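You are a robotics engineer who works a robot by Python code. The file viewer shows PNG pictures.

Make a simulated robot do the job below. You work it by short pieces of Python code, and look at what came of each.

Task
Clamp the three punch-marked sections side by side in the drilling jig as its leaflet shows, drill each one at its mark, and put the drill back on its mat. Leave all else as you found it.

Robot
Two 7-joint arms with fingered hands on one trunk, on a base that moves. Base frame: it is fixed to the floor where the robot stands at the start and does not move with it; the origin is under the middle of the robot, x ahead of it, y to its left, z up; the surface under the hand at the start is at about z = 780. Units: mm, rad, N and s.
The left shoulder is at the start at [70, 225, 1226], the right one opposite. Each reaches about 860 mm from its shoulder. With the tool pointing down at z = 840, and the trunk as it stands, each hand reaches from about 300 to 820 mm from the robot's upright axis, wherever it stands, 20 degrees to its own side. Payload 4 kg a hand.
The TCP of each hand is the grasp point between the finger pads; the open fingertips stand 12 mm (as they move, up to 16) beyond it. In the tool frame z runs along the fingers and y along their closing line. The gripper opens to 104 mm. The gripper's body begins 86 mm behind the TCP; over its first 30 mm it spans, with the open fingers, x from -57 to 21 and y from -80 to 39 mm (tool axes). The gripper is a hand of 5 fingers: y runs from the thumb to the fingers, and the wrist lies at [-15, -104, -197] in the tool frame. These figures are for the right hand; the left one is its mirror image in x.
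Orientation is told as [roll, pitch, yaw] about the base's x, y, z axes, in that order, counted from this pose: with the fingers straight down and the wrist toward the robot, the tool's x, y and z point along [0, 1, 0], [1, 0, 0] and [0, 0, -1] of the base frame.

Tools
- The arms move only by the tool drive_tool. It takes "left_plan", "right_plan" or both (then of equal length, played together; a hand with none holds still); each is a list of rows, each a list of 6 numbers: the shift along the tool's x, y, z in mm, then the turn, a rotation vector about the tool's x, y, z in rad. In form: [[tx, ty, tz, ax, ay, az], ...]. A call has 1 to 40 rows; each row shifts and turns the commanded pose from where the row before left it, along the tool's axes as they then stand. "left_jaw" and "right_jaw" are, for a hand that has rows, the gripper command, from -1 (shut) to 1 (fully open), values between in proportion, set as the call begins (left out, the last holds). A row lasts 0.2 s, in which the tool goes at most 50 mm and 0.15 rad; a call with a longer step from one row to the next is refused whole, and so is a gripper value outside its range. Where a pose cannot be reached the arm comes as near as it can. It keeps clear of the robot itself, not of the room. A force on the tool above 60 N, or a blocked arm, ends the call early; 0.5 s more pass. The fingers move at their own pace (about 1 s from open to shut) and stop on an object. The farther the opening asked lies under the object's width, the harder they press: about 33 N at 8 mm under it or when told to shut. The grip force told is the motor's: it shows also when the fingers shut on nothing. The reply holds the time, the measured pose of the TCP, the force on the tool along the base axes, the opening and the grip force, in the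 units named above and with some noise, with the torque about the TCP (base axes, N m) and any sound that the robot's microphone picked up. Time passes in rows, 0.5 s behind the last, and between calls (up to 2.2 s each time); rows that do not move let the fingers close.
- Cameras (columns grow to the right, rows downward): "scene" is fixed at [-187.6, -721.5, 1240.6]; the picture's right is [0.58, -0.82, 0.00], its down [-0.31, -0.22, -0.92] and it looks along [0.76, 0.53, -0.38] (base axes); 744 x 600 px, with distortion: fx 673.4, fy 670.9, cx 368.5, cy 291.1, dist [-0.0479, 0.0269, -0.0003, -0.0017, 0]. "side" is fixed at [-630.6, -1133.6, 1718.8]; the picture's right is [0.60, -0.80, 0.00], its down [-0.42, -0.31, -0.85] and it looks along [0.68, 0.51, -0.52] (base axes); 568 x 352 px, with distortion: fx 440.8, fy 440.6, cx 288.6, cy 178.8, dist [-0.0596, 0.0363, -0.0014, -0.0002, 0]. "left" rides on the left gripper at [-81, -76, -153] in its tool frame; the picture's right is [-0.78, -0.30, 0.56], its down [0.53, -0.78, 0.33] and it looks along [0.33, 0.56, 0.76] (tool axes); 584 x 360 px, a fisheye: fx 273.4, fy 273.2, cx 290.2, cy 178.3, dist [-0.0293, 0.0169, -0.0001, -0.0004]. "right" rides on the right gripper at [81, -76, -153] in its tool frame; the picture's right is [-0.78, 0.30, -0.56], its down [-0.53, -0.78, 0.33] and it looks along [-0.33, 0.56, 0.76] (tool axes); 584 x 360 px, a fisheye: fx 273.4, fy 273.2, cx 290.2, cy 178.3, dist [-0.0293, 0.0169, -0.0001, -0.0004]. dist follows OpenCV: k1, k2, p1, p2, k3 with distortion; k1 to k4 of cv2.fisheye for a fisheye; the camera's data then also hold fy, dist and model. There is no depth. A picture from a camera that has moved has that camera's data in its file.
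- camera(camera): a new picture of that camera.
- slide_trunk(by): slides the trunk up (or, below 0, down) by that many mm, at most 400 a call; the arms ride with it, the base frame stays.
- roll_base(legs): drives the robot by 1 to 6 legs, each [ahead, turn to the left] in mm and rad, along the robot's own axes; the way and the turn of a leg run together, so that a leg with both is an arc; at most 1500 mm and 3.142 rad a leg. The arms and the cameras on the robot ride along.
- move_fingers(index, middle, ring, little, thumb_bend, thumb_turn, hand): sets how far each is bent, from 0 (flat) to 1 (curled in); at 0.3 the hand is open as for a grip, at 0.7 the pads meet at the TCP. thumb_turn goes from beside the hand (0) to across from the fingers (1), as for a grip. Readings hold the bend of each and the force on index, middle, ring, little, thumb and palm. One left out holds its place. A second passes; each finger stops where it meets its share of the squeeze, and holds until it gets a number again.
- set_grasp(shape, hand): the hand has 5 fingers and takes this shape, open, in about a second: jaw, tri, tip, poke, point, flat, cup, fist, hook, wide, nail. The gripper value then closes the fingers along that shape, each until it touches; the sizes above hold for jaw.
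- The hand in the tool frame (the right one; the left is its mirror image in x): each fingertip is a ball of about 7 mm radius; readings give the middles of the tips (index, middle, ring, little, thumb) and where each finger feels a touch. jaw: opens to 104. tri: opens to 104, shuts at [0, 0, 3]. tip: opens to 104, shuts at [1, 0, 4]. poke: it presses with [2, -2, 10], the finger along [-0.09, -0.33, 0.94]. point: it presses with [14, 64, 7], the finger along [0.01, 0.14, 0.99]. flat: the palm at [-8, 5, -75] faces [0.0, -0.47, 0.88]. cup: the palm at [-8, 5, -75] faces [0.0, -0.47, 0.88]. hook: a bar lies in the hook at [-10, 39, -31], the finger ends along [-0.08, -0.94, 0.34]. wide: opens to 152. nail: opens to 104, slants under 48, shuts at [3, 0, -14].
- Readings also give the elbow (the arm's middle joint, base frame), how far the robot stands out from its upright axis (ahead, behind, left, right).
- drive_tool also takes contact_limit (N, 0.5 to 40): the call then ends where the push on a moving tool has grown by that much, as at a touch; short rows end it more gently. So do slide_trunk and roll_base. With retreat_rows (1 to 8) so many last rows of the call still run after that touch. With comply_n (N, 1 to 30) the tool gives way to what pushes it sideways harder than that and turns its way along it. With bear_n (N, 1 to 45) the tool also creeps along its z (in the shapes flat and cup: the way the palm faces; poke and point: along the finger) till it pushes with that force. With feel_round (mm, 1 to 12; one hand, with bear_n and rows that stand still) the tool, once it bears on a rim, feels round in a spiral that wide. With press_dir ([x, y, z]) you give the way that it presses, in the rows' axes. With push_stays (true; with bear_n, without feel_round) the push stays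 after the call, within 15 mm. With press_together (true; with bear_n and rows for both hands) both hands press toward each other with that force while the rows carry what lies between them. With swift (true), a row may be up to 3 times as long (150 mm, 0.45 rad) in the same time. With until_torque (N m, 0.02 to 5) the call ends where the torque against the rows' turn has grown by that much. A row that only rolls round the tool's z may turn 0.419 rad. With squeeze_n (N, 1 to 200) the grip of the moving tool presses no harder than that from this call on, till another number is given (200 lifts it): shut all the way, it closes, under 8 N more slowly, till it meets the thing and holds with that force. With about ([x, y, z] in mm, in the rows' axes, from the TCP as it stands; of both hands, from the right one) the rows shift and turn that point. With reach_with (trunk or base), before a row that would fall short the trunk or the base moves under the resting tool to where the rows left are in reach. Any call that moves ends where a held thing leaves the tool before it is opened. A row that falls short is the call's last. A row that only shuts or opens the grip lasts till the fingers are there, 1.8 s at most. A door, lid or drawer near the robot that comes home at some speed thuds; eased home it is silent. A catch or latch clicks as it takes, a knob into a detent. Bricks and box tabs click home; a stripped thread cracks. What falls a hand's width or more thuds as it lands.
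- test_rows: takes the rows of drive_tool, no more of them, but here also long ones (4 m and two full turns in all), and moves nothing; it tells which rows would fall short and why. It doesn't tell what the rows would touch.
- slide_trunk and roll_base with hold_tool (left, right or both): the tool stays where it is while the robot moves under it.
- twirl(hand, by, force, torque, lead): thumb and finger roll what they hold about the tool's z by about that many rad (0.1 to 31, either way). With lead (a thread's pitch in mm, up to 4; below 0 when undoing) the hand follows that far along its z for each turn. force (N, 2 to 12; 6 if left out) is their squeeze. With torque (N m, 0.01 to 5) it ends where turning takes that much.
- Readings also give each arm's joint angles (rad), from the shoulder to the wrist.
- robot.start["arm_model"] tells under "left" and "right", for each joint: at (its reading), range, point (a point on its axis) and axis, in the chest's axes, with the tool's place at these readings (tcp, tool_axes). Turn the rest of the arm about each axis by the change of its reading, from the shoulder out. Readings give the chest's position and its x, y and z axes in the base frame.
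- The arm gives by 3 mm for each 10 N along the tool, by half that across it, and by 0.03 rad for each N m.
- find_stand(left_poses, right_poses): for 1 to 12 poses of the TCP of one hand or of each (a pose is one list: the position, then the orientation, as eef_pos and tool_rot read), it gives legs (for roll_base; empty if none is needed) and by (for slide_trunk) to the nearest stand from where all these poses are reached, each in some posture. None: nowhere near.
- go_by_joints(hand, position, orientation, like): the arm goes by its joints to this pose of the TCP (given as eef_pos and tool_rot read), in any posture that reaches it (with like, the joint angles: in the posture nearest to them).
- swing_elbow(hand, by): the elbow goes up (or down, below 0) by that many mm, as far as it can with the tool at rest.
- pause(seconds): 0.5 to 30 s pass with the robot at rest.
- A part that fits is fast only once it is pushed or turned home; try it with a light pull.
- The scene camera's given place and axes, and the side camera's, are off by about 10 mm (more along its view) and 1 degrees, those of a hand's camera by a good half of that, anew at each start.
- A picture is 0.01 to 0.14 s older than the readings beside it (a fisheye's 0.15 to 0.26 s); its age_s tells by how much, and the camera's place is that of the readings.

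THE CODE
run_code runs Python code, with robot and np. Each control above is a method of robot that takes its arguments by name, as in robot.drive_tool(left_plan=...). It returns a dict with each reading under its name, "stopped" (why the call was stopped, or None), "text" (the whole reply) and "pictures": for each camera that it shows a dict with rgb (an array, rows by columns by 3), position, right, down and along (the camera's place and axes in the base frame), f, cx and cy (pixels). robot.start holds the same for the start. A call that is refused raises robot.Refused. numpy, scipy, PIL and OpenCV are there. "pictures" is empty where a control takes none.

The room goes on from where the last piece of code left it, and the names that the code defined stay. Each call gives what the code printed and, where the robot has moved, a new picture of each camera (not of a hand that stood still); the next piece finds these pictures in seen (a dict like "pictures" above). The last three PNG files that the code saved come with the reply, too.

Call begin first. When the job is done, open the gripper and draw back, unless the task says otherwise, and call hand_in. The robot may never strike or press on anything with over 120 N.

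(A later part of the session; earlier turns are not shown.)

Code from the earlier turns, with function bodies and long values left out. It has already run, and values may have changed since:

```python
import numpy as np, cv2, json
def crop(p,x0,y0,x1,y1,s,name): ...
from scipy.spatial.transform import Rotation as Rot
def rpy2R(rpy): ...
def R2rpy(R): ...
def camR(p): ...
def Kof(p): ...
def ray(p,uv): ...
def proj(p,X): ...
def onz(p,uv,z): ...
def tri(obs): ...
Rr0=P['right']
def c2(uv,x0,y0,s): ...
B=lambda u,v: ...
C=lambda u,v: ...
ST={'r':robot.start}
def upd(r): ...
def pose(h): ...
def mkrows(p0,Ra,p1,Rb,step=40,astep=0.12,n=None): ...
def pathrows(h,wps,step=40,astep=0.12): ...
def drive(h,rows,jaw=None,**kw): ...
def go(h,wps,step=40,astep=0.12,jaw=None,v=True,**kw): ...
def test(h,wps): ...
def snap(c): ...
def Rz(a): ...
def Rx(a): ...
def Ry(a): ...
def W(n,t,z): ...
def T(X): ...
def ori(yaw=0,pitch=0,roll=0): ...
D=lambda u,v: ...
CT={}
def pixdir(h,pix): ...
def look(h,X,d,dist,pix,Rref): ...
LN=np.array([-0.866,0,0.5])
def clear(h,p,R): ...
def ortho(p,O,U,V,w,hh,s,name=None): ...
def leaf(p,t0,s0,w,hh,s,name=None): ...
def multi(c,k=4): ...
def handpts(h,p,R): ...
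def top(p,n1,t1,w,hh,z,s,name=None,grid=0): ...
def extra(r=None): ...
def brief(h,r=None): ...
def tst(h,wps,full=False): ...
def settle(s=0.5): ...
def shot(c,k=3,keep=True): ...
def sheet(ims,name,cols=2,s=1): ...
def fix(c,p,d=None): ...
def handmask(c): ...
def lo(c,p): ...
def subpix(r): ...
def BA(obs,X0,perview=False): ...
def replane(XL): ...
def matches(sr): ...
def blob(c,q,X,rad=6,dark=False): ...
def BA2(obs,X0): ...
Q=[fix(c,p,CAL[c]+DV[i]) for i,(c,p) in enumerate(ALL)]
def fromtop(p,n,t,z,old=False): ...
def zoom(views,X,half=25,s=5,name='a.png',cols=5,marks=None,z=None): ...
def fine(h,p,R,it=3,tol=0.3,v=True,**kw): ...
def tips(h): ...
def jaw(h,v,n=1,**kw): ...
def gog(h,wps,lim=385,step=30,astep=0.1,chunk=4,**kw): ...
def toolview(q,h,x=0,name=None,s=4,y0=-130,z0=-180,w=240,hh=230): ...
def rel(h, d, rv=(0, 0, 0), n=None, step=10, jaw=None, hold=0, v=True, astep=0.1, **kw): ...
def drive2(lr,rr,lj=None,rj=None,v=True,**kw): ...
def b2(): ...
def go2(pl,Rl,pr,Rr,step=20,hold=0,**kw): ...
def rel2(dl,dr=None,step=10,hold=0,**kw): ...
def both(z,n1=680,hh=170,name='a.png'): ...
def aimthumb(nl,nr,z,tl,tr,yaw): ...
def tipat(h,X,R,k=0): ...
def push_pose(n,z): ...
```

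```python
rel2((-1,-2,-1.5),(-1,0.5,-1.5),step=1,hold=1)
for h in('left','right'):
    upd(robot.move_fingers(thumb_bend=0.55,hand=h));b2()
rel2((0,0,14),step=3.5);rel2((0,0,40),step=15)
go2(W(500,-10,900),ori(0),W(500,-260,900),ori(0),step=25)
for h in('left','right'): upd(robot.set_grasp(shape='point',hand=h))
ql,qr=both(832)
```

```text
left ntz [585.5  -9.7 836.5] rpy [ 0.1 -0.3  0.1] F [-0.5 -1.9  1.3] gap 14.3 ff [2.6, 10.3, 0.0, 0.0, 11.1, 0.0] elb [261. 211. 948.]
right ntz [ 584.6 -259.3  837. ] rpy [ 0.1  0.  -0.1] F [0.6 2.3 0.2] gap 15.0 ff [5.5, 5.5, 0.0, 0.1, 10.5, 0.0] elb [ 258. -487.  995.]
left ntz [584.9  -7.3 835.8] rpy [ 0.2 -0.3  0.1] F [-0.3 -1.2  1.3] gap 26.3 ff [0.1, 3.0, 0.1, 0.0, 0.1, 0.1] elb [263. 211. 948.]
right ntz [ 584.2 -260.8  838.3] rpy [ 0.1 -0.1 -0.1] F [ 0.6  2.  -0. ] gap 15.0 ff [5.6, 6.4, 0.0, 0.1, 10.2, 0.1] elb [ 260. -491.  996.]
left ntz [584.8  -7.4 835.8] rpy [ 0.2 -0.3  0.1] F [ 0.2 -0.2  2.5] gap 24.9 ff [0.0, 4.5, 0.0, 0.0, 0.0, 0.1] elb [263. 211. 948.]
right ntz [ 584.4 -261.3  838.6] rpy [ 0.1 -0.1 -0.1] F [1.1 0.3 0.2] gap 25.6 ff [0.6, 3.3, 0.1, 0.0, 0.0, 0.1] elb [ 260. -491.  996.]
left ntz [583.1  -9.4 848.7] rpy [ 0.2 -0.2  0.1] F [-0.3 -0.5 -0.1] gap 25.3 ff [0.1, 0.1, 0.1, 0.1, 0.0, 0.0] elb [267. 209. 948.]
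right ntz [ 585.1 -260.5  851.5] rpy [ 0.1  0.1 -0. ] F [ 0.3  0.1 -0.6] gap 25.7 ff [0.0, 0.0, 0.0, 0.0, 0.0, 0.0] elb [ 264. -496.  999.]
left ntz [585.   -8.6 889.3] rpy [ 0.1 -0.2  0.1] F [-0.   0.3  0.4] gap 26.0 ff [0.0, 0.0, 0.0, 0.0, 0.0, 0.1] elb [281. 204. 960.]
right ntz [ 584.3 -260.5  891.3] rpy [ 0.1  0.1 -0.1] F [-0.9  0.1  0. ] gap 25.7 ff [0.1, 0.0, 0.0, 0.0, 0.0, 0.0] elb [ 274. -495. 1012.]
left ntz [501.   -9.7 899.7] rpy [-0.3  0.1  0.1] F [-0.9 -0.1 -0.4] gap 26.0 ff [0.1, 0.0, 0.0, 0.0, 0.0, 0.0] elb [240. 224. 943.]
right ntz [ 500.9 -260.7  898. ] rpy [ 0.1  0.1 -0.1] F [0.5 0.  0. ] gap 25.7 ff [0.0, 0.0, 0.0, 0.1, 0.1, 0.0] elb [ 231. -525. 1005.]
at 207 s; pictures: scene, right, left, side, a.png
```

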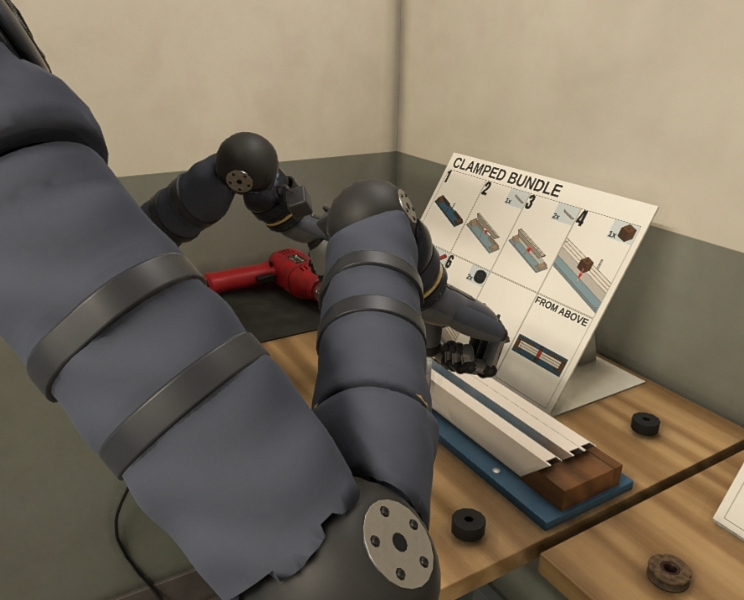

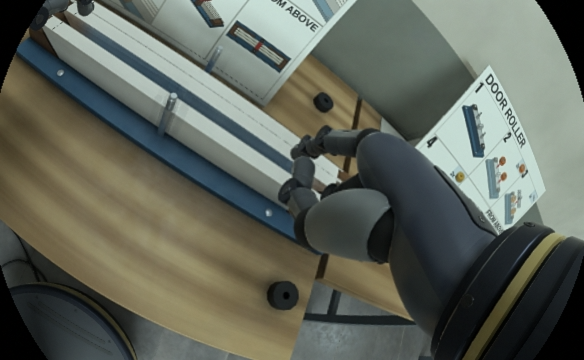

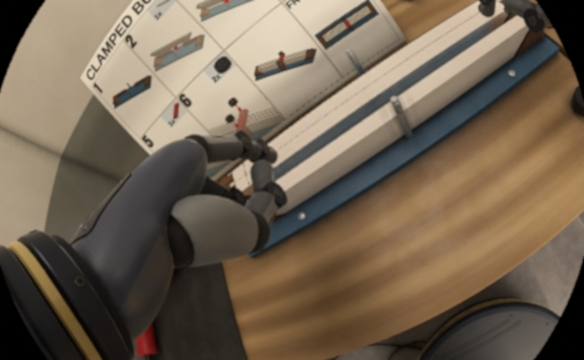

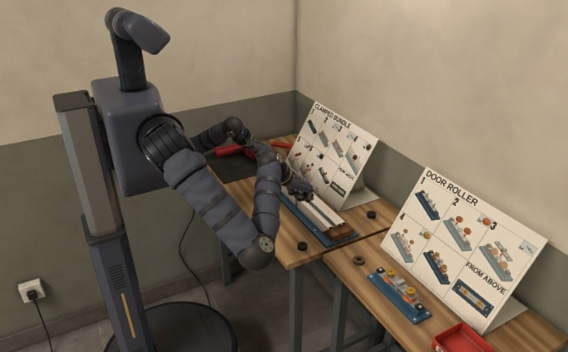

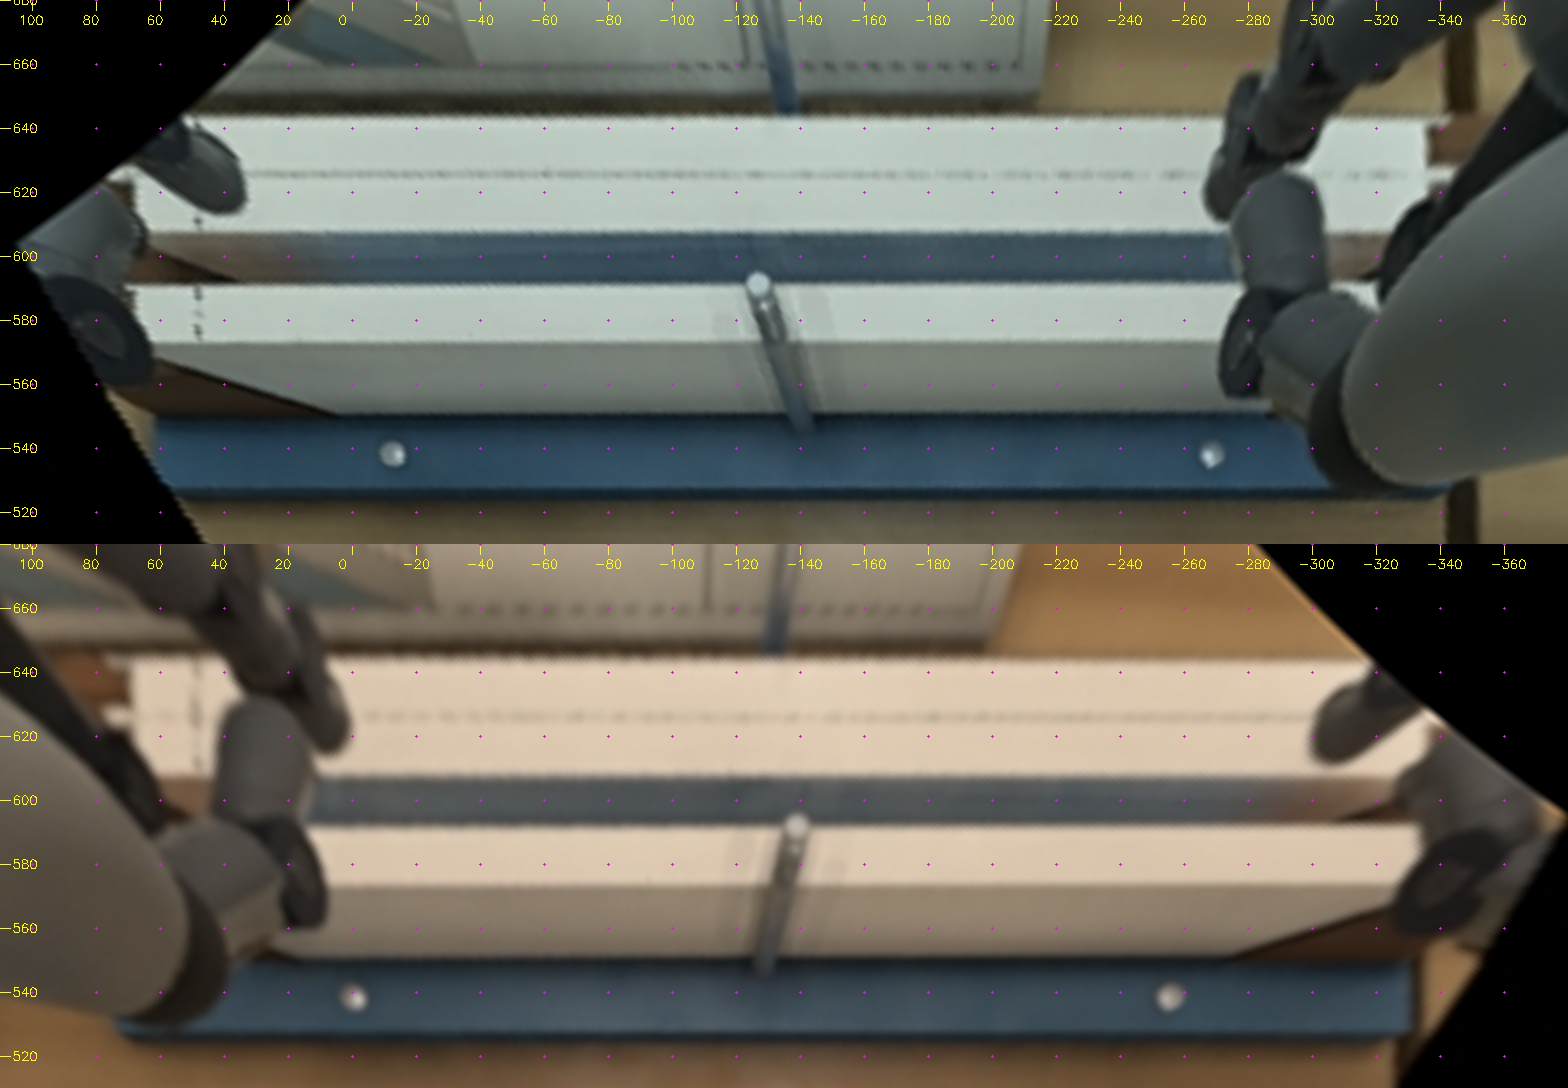

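```python
go2(*push_pose(556,850),step=20)
go2(*push_pose(556,805),step=6,contact_limit=3);print(tips('left')[0],tips('right')[0])
go2(*push_pose(589,805),step=3,contact_limit=4);print(tips('left')[0],tips('right')[0])
rel2((1,0,0),(2,0,0),step=1,hold=1);print(tips('left')[0],tips('right')[0])
rel2((-20,0,5),step=8);rel2((-10,0,90),step=20)
go2(W(590,30,920),ori(0),W(590,-300,920),ori(0),step=25)
ql,qr=both(832)
```

```text
left ntz [492.5 -13.1 841.4] rpy [ 0.1 -8.   0.3] F [ 0.8  0.  -0.1] gap 0.0 ff [0.0, 0.1, 0.0, 0.0, 0.1, 0.0] elb [189. 240. 926.]
right ntz [ 492.4 -256.5  841.1] rpy [ 0.1 -8.1 -0. ] F [-0.7  0.1 -0.2] gap 96.0 ff [0.0, 0.1, 0.1, 0.0, 0.0, 0.0] elb [ 185. -524.  990.]
left ntz [492.7  -8.8 796. ] rpy [ 0.2 -8.  -0.3] F [ 0.5 -0.2 -0.3] gap 0.0 ff [0.0, 0.1, 0.0, 0.1, 0.1, 0.0] elb [175. 252. 924.]
right ntz [ 493.5 -256.2  798.8] rpy [ 0.2 -8.1 -0. ] F [0.1 0.2 0.4] gap 96.0 ff [0.1, 0.0, 0.2, 0.1, 0.1, 0.1] elb [ 175. -521.  979.]
[555.591 -22.795 804.064] [ 555.873 -241.966  807.56 ]
left ntz [521.7 -12.  797.9] rpy [-0.1 -7.7 -0.1] F [-1.8  0.3 -0.6] gap 96.1 ff [2.3, 0.0, 0.1, 0.0, 0.1, 0.0] elb [194. 239. 927.]
right ntz [ 522. -257.  797.] rpy [-0.2 -7.7  0.1] F [-4.1 -0.9  0.4] gap 96.0 ff [4.2, 0.0, 0.0, 0.1, 0.0, 0.1] elb [ 197. -511.  980.]
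  STOP stopped in row 12 (right hand): the force on the tool changed by as much as was asked; the commanded pose now lies on th
[581.774 -26.288 806.296] [ 581.609 -243.042  803.449]
left ntz [521.1 -11.8 799. ] rpy [-0.  -7.7 -0.1] F [-4.6  0.1  0.1] gap 96.1 ff [4.4, 0.0, 0.0, 0.0, 0.1, 0.0] elb [197. 240. 926.]
right ntz [ 522.2 -256.7  796.6] rpy [-0.3 -7.8  0.1] F [-7.  -0.5 -0.4] gap 96.0 ff [7.9, 0.1, 0.0, 0.1, 0.1, 0.0] elb [ 197. -511.  980.]
[581.242 -26.149 807.308] [ 581.802 -243.096  803.723]
left ntz [504.8 -12.1 803.3] rpy [-0.1 -7.9  0. ] F [ 0.2 -0.  -0.3] gap 96.1 ff [0.0, 0.1, 0.0, 0.0, 0.0, 0.0] elb [184. 244. 925.]
right ntz [ 507.2 -258.2  800.4] rpy [-0.3 -7.8  0. ] F [-0.1  0.3  0.1] gap 0.0 ff [0.1, 0.0, 0.1, 0.0, 0.2, 0.2] elb [ 185. -517.  983.]
left ntz [494.2 -10.5 892.5] rpy [-0.1 -7.7 -0. ] F [-0.5 -0.3 -0.8] gap 96.1 ff [0.1, 0.0, 0.0, 0.0, 0.0, 0.0] elb [213. 238. 929.]
right ntz [ 496.5 -259.2  891.3] rpy [-0.2 -7.8  0. ] F [-0.5 -0.2 -1. ] gap 0.0 ff [0.0, 0.0, 0.0, 0.0, 0.0, 0.0] elb [ 204. -527.  999.]
left ntz [590.2  28.4 920.3] rpy [-0.1  0.1 -0.1] F [0.  0.9 0. ] gap 96.1 ff [0.0, 0.0, 0.0, 0.0, 0.1, 0.1] elb [286. 228. 967.]
right ntz [ 589.7 -298.5  919.9] rpy [ 0.5 -0.1  0. ] F [-0.3 -0.7 -0.3] gap 0.0 ff [0.0, 0.0, 0.0, 0.0, 0.1, 0.0] elb [ 267. -520. 1027.]
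at 220 s; pictures: scene, right, left, side, a.png
```

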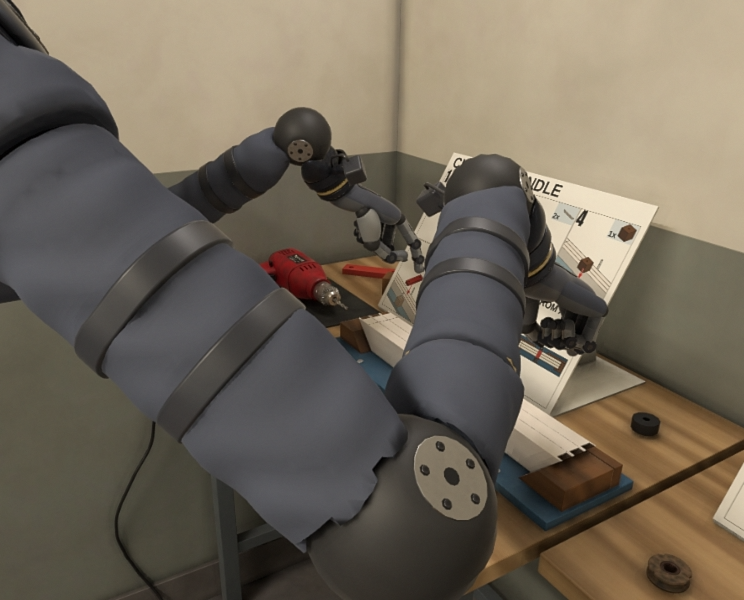

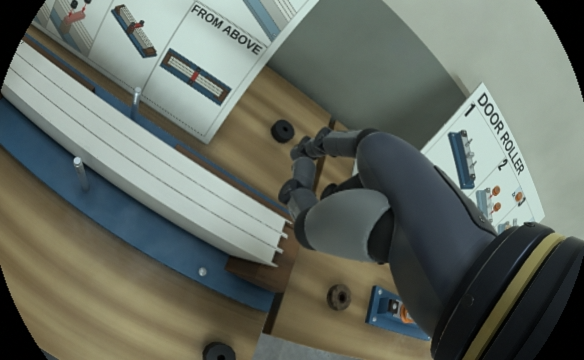

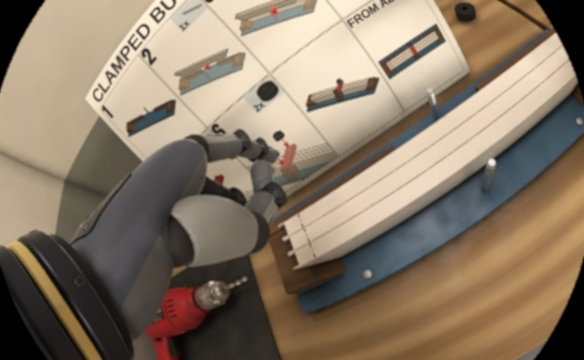

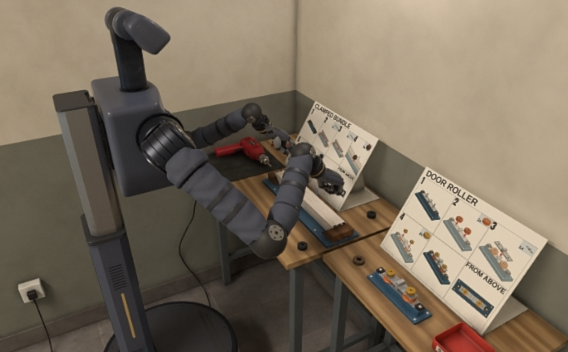

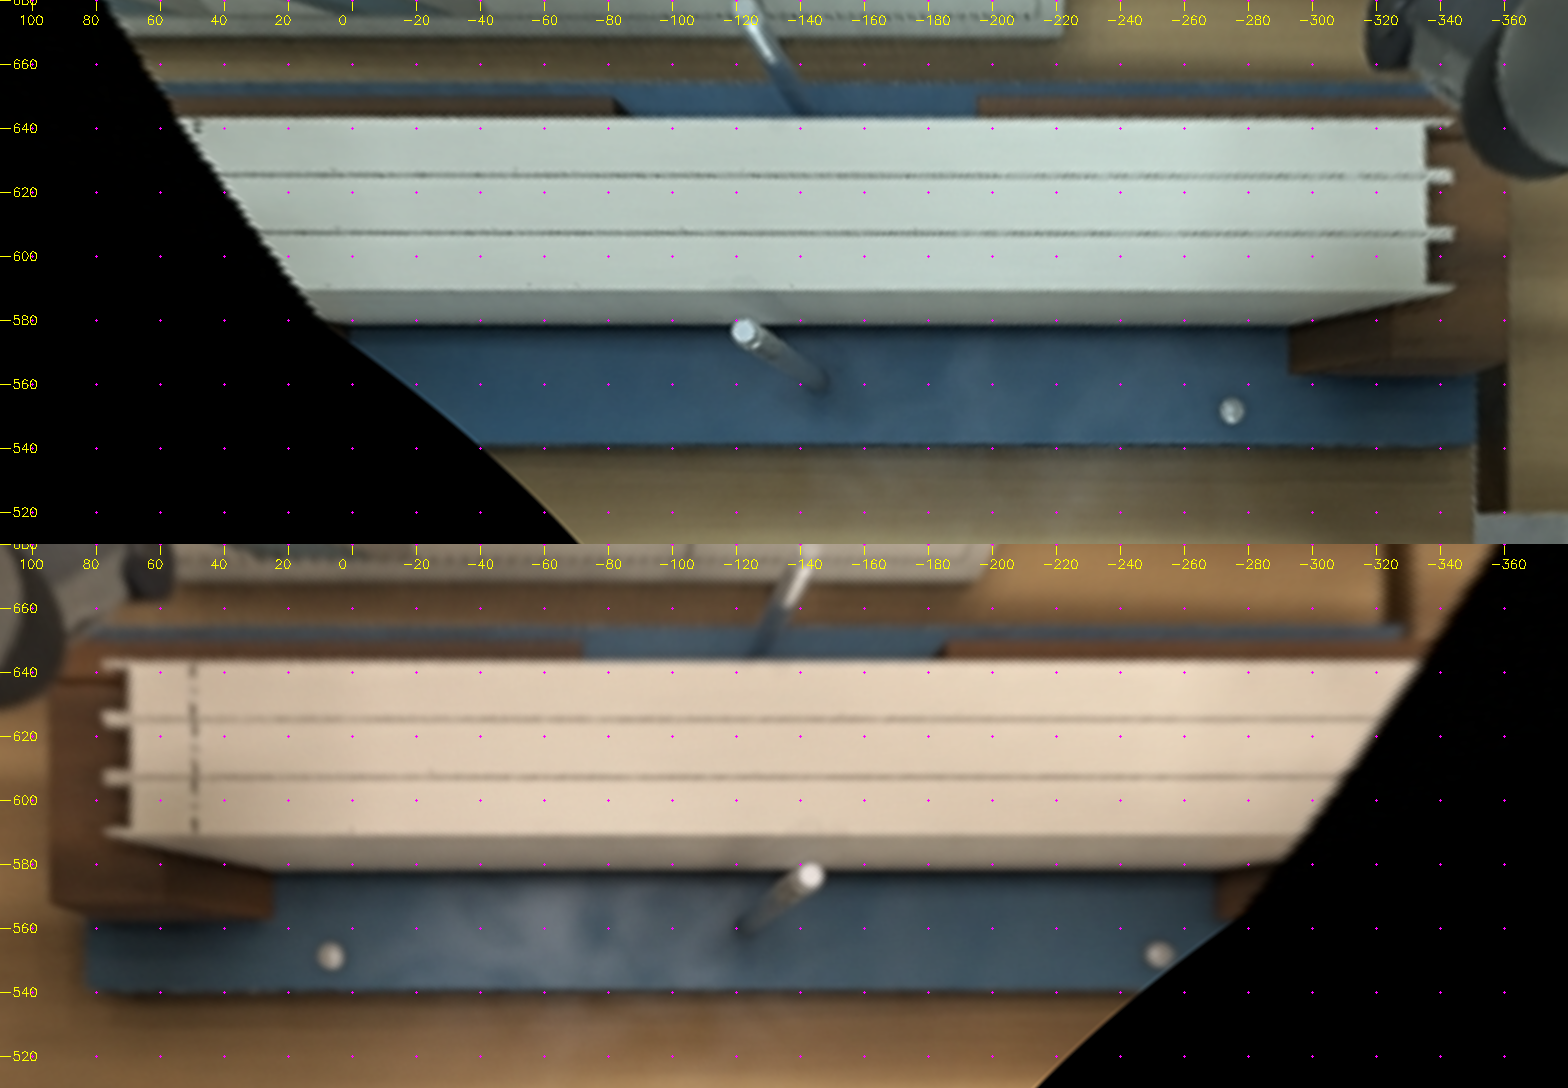

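```python
upd(robot.set_grasp(shape='fist',hand='left'))
pp,RR=W(690,290,960),ori(10,0,0);clear('left',pp,RR);tst('left',[(pp,RR)])
ims=[top(q,900,450,300,300,z,2.4,None,20) for q in(fix('right',Rr0),Q[4],Q[20]) for z in(792,820)]
sheet([ims[0],ims[2],ims[4],ims[1],ims[3],ims[5]],'a.png',3,0.85)
```

```text
tcp [690. 290. 960.] rpy [ 0.  0. 10.] leaflet gap 195.21481110242357 zmin 972.0 tmax 354.23842495905234
   test: every row is in reach
at 221 s; pictures: scene, left, side, a.png
```

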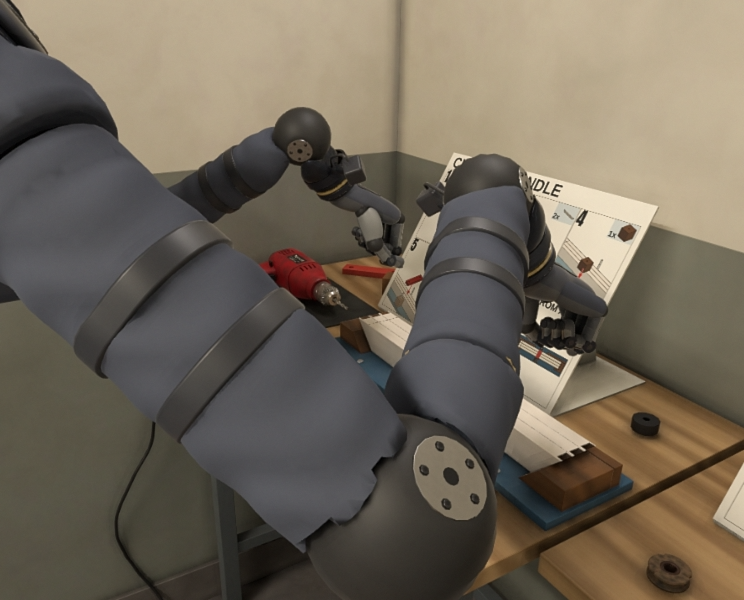

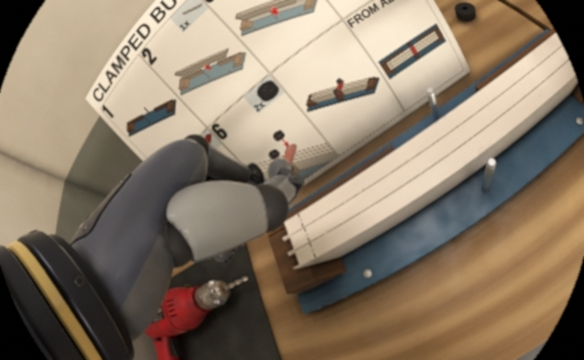

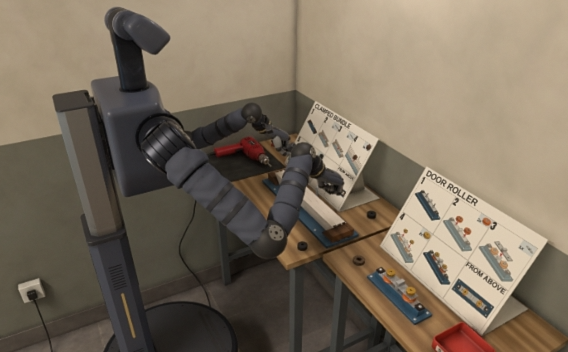

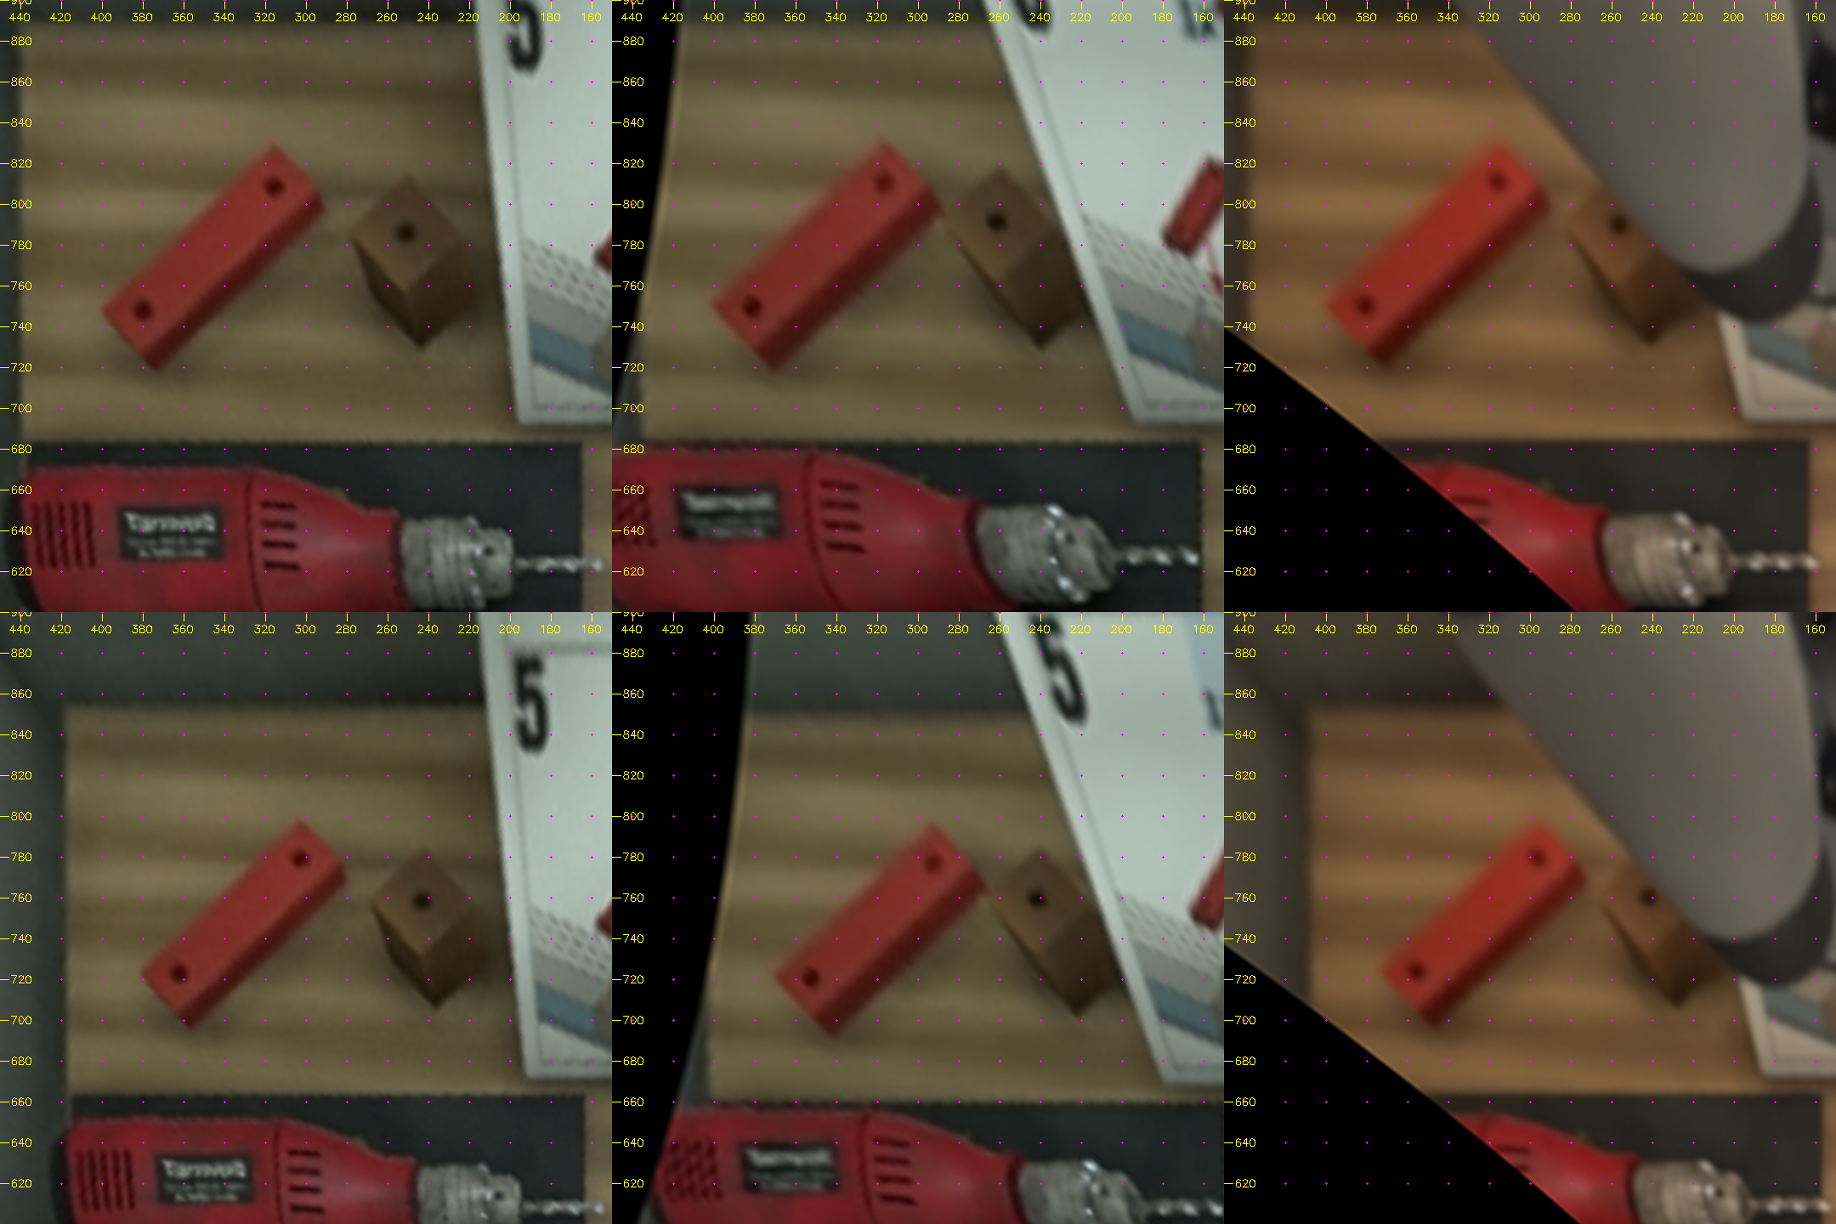

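```python
r=upd(robot.slide_trunk(by=0.0)) if False else None
gog('left',[(W(620,200,940),ori(10)),(W(700,330,910),ori(30))])
qa=fix('left',shot('left',keep=False))
gog('left',[(W(700,370,905),ori(55,-8,0))])
qb=fix('left',shot('left',keep=False))
sheet([top(qa,850,420,230,150,792,4,None,10),top(qb,850,420,230,150,792,4,None,10),top(qa,810,300,115,100,820,8,None,10),top(qb,810,300,115,100,820,8,None,10)],'a.png',2);print(T(qa['position']),T(qb['position']))
```

```text
left t 225.5 ntz [700.3 328.8 909.8] rpy [ 0.1 -0.1 29.9] F [ 1.  -0.3 -1.1] Tq [ 0.04 -0.01  0.01] gap 95.8 gf 0.0 ff [0.0, 0.0, 0.1, 0.1, 0.1, 0.1] elb [ 305.  304. 1024.] stopped: None
left t 227.8 ntz [700.8 371.1 905. ] rpy [-0.2 -7.9 55. ] F [-0.3 -0.3  0. ] Tq [ 0.07 -0.    0.01] gap 95.8 gf 0.1 ff [0.1, 0.1, 0.1, 0.0, 0.0, 0.0] elb [ 308.  289. 1022.] stopped: None
[ 679.182  213.841 1061.367] [ 719.719  241.414 1046.25 ]
at 228 s; pictures: scene, left, side, a.png
```

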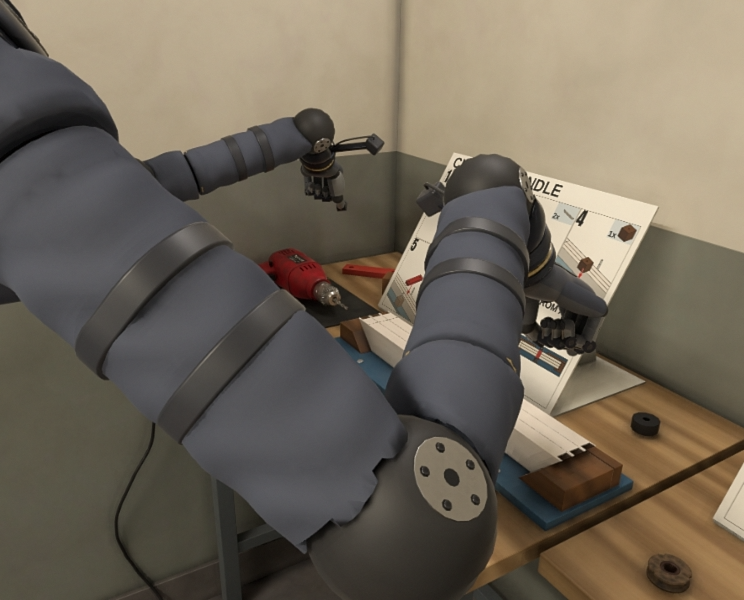

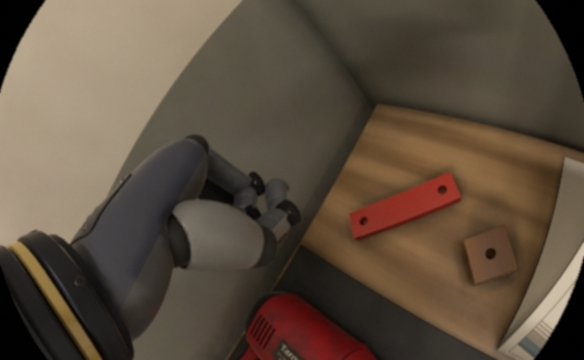

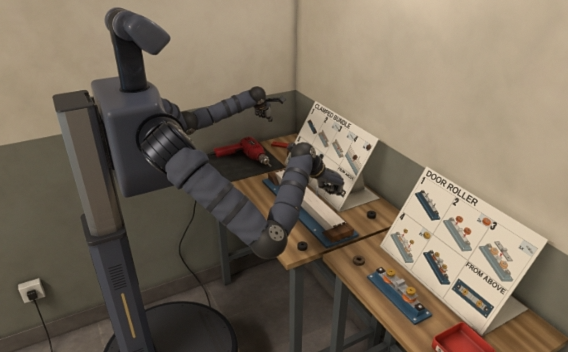

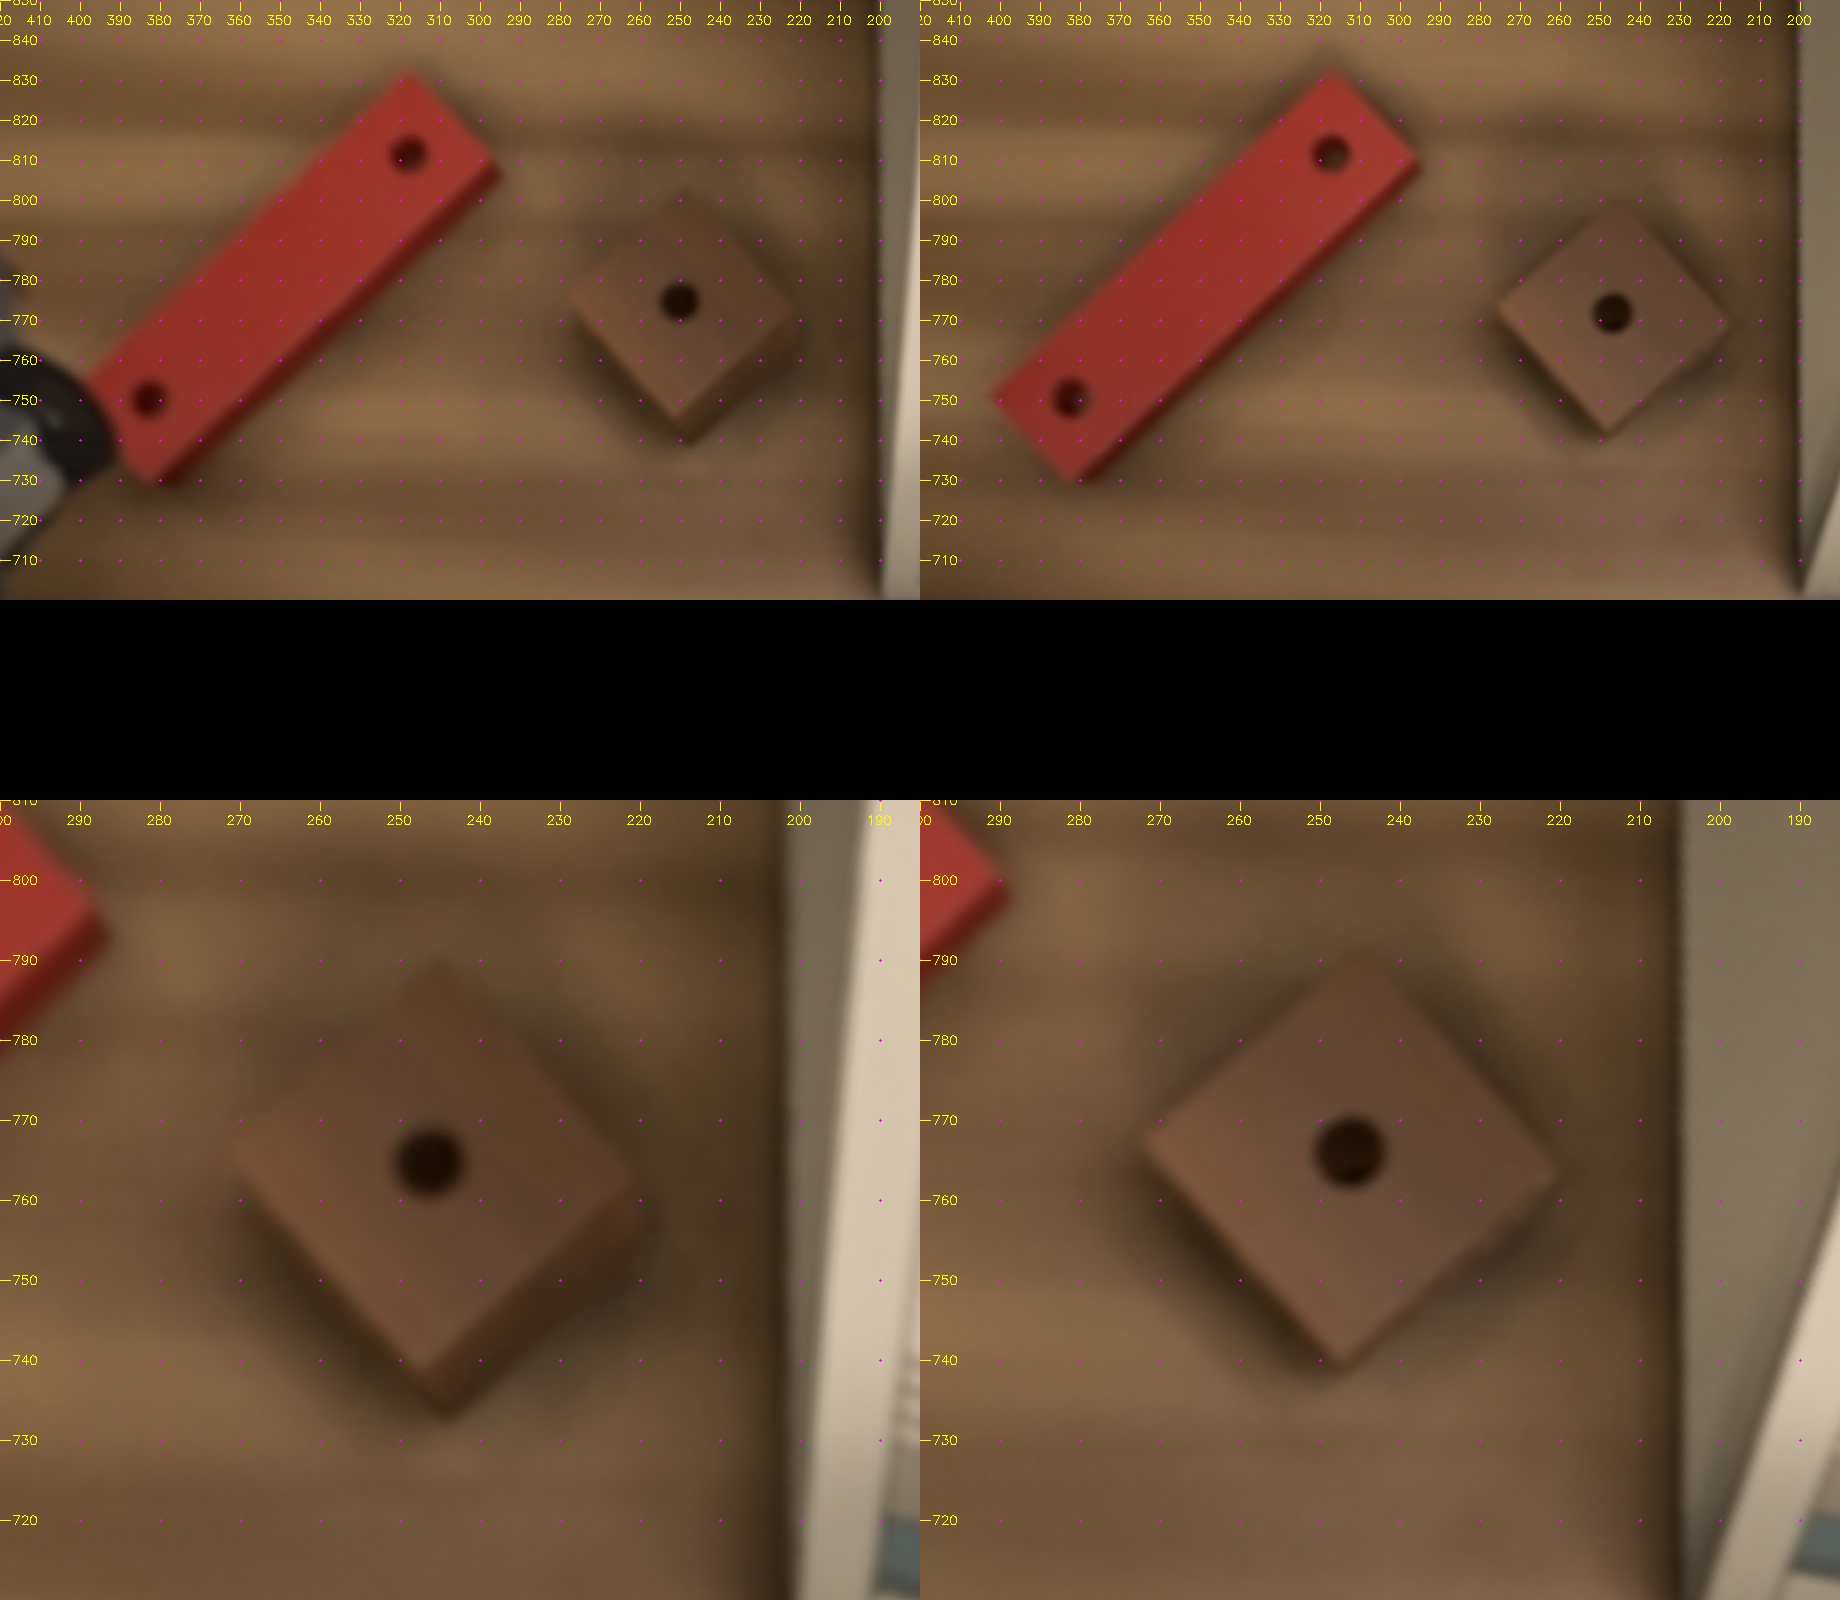

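```python
X,e=tri([fromtop(qa,764.6,246.3,820),fromtop(qb,766,246.2,820),fromtop(fix('right',Rr0),758.5,243.3,820),fromtop(Q[4],759.5,241.8,820),fromtop(Q[20],760.3,241.5,820)]);print(T(X),e)
for a,b,c_,d_ in[((811.6,317.9),(811.8,317.3),(808.3,316),(810.3,316.6)),((750.3,382.9),(750.4,382.2),(747.7,379.8),(749.6,381.5))]:
    X,e=tri([fromtop(qa,*a,792),fromtop(qb,*b,792),fromtop(fix('right',Rr0),*c_,792),fromtop(Q[4],*d_,792)]);print(T(X),e)
LO=np.array([780.7,0,927.65])
def tilt(R,deg,ax=1): 
    v=np.zeros(3);v[ax]=np.radians(deg);return R@Rot.from_rotvec(v).as_matrix()
upd(robot.set_grasp(shape='tri',hand='left')) if False else None
Rb=tilt(ori(41),-13);print(T(Rb@np.array([15,-104,-197.])),T(Rb@CT['left'][0]))
pb=W(767,247,805);print('cam gap',(T(pb+Rb@CT['left'][0])-LO)@LN);clear('left',pb,Rb)
tst('left',[(pb+[0,0,70],Rb),(pb,Rb)],True)
```

```text
[767.517 246.306 812.34 ] [1.0, 0.1, 1.2, 0.7, 1.2]
[812.778 318.357 789.076] [0.6, 0.2, 1.2, 0.7]
[750.554 382.742 790.342] [1.0, 0.3, 1.7, 0.5]
[-117.152  -23.754  188.577] [-28.159 -83.45  167.3  ]
cam gap 58.57477412382375
tcp [767. 247. 805.] rpy [-13.   0.  41.] leaflet gap -20.44591477931736 zmin 803.6452796254787 tmax 338.4503530354956
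   test: every row is in reach
left fingertips at the last pose, as now bent (base frame): [[795.0, -86.0, 864.0], [788.0, -72.0, 859.0], [781.0, -58.0, 862.0], [777.0, -46.0, 863.0], [823.0, -101.0, 830.0]]
at 228 s; pictures: scene, side
```

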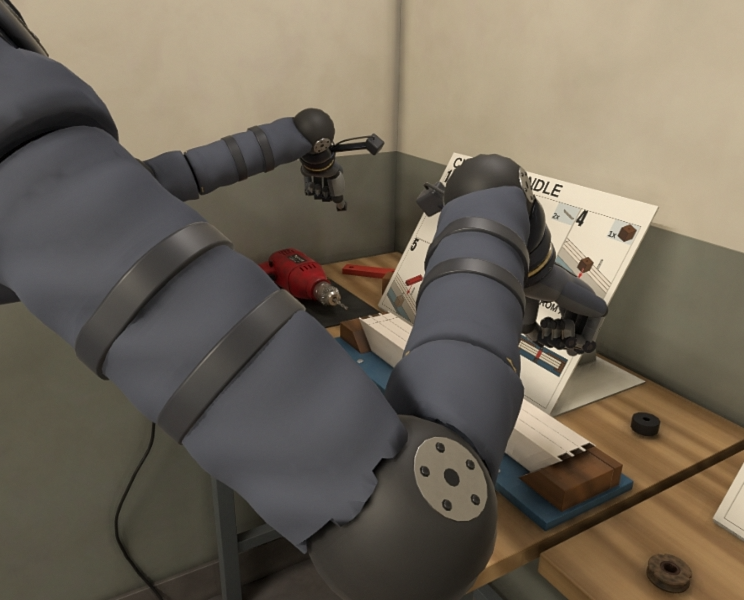

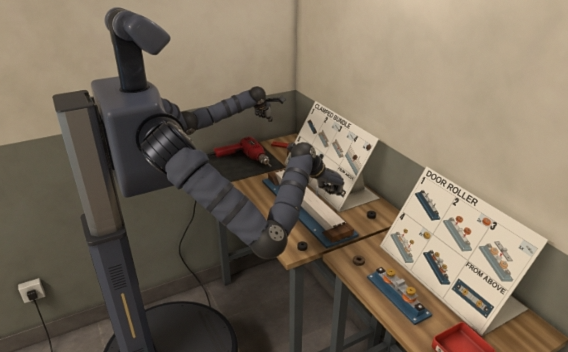

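```python
gog('left',[(W(730,290,900),Rb)])
upd(robot.set_grasp(shape='tri',hand='left'));jaw('left',0.0,2)
xb=T(Rb[:,0]);xb[2]=0;xb/=np.linalg.norm(xb)
BC=np.array([767.5,246.3,812.3])
# tips (0,+-,3.5) at 11 below the top, 2 mm toward -x of the block's middle
pb=W(*(BC-2*xb+[0,0,-11]))-Rb@np.array([0,0,3.5])
gog('left',[(pb+[0,0,45],Rb)],contact_limit=4)
q=fix('left',shot('left',keep=False));top(q,850,330,200,170,812.3,5,'a.png',10);print(tips('left'))
```

```text
left t 229.6 ntz [729.9 289.3 902.1] rpy [-13.3   0.2  41.1] F [-0.7  0.6  0.7] Tq [0.   0.   0.03] gap 95.8 gf 0.0 ff [0.0, 0.1, 0.1, 0.1, 0.0, 0.0] elb [ 309.  275. 1016.] stopped: None
left t 236.0 ntz [768.1 249.4 849.2] rpy [-12.6   0.   40.9] F [ 0.6  0.5 -0.6] Tq [ 0.02 -0.02 -0.03] gap 51.3 gf 0.0 ff [0.0, 0.0, 0.0, 0.0, 0.0, 0.1] elb [ 340.  232. 1020.] stopped: None
[[799.309 263.594 847.136]
 [787.902 278.273 843.087]
 [738.885 271.909 896.926]
 [730.915 280.641 901.661]
 [744.226 228.053 846.3  ]]
at 237 s; pictures: scene, left, side, a.png
```

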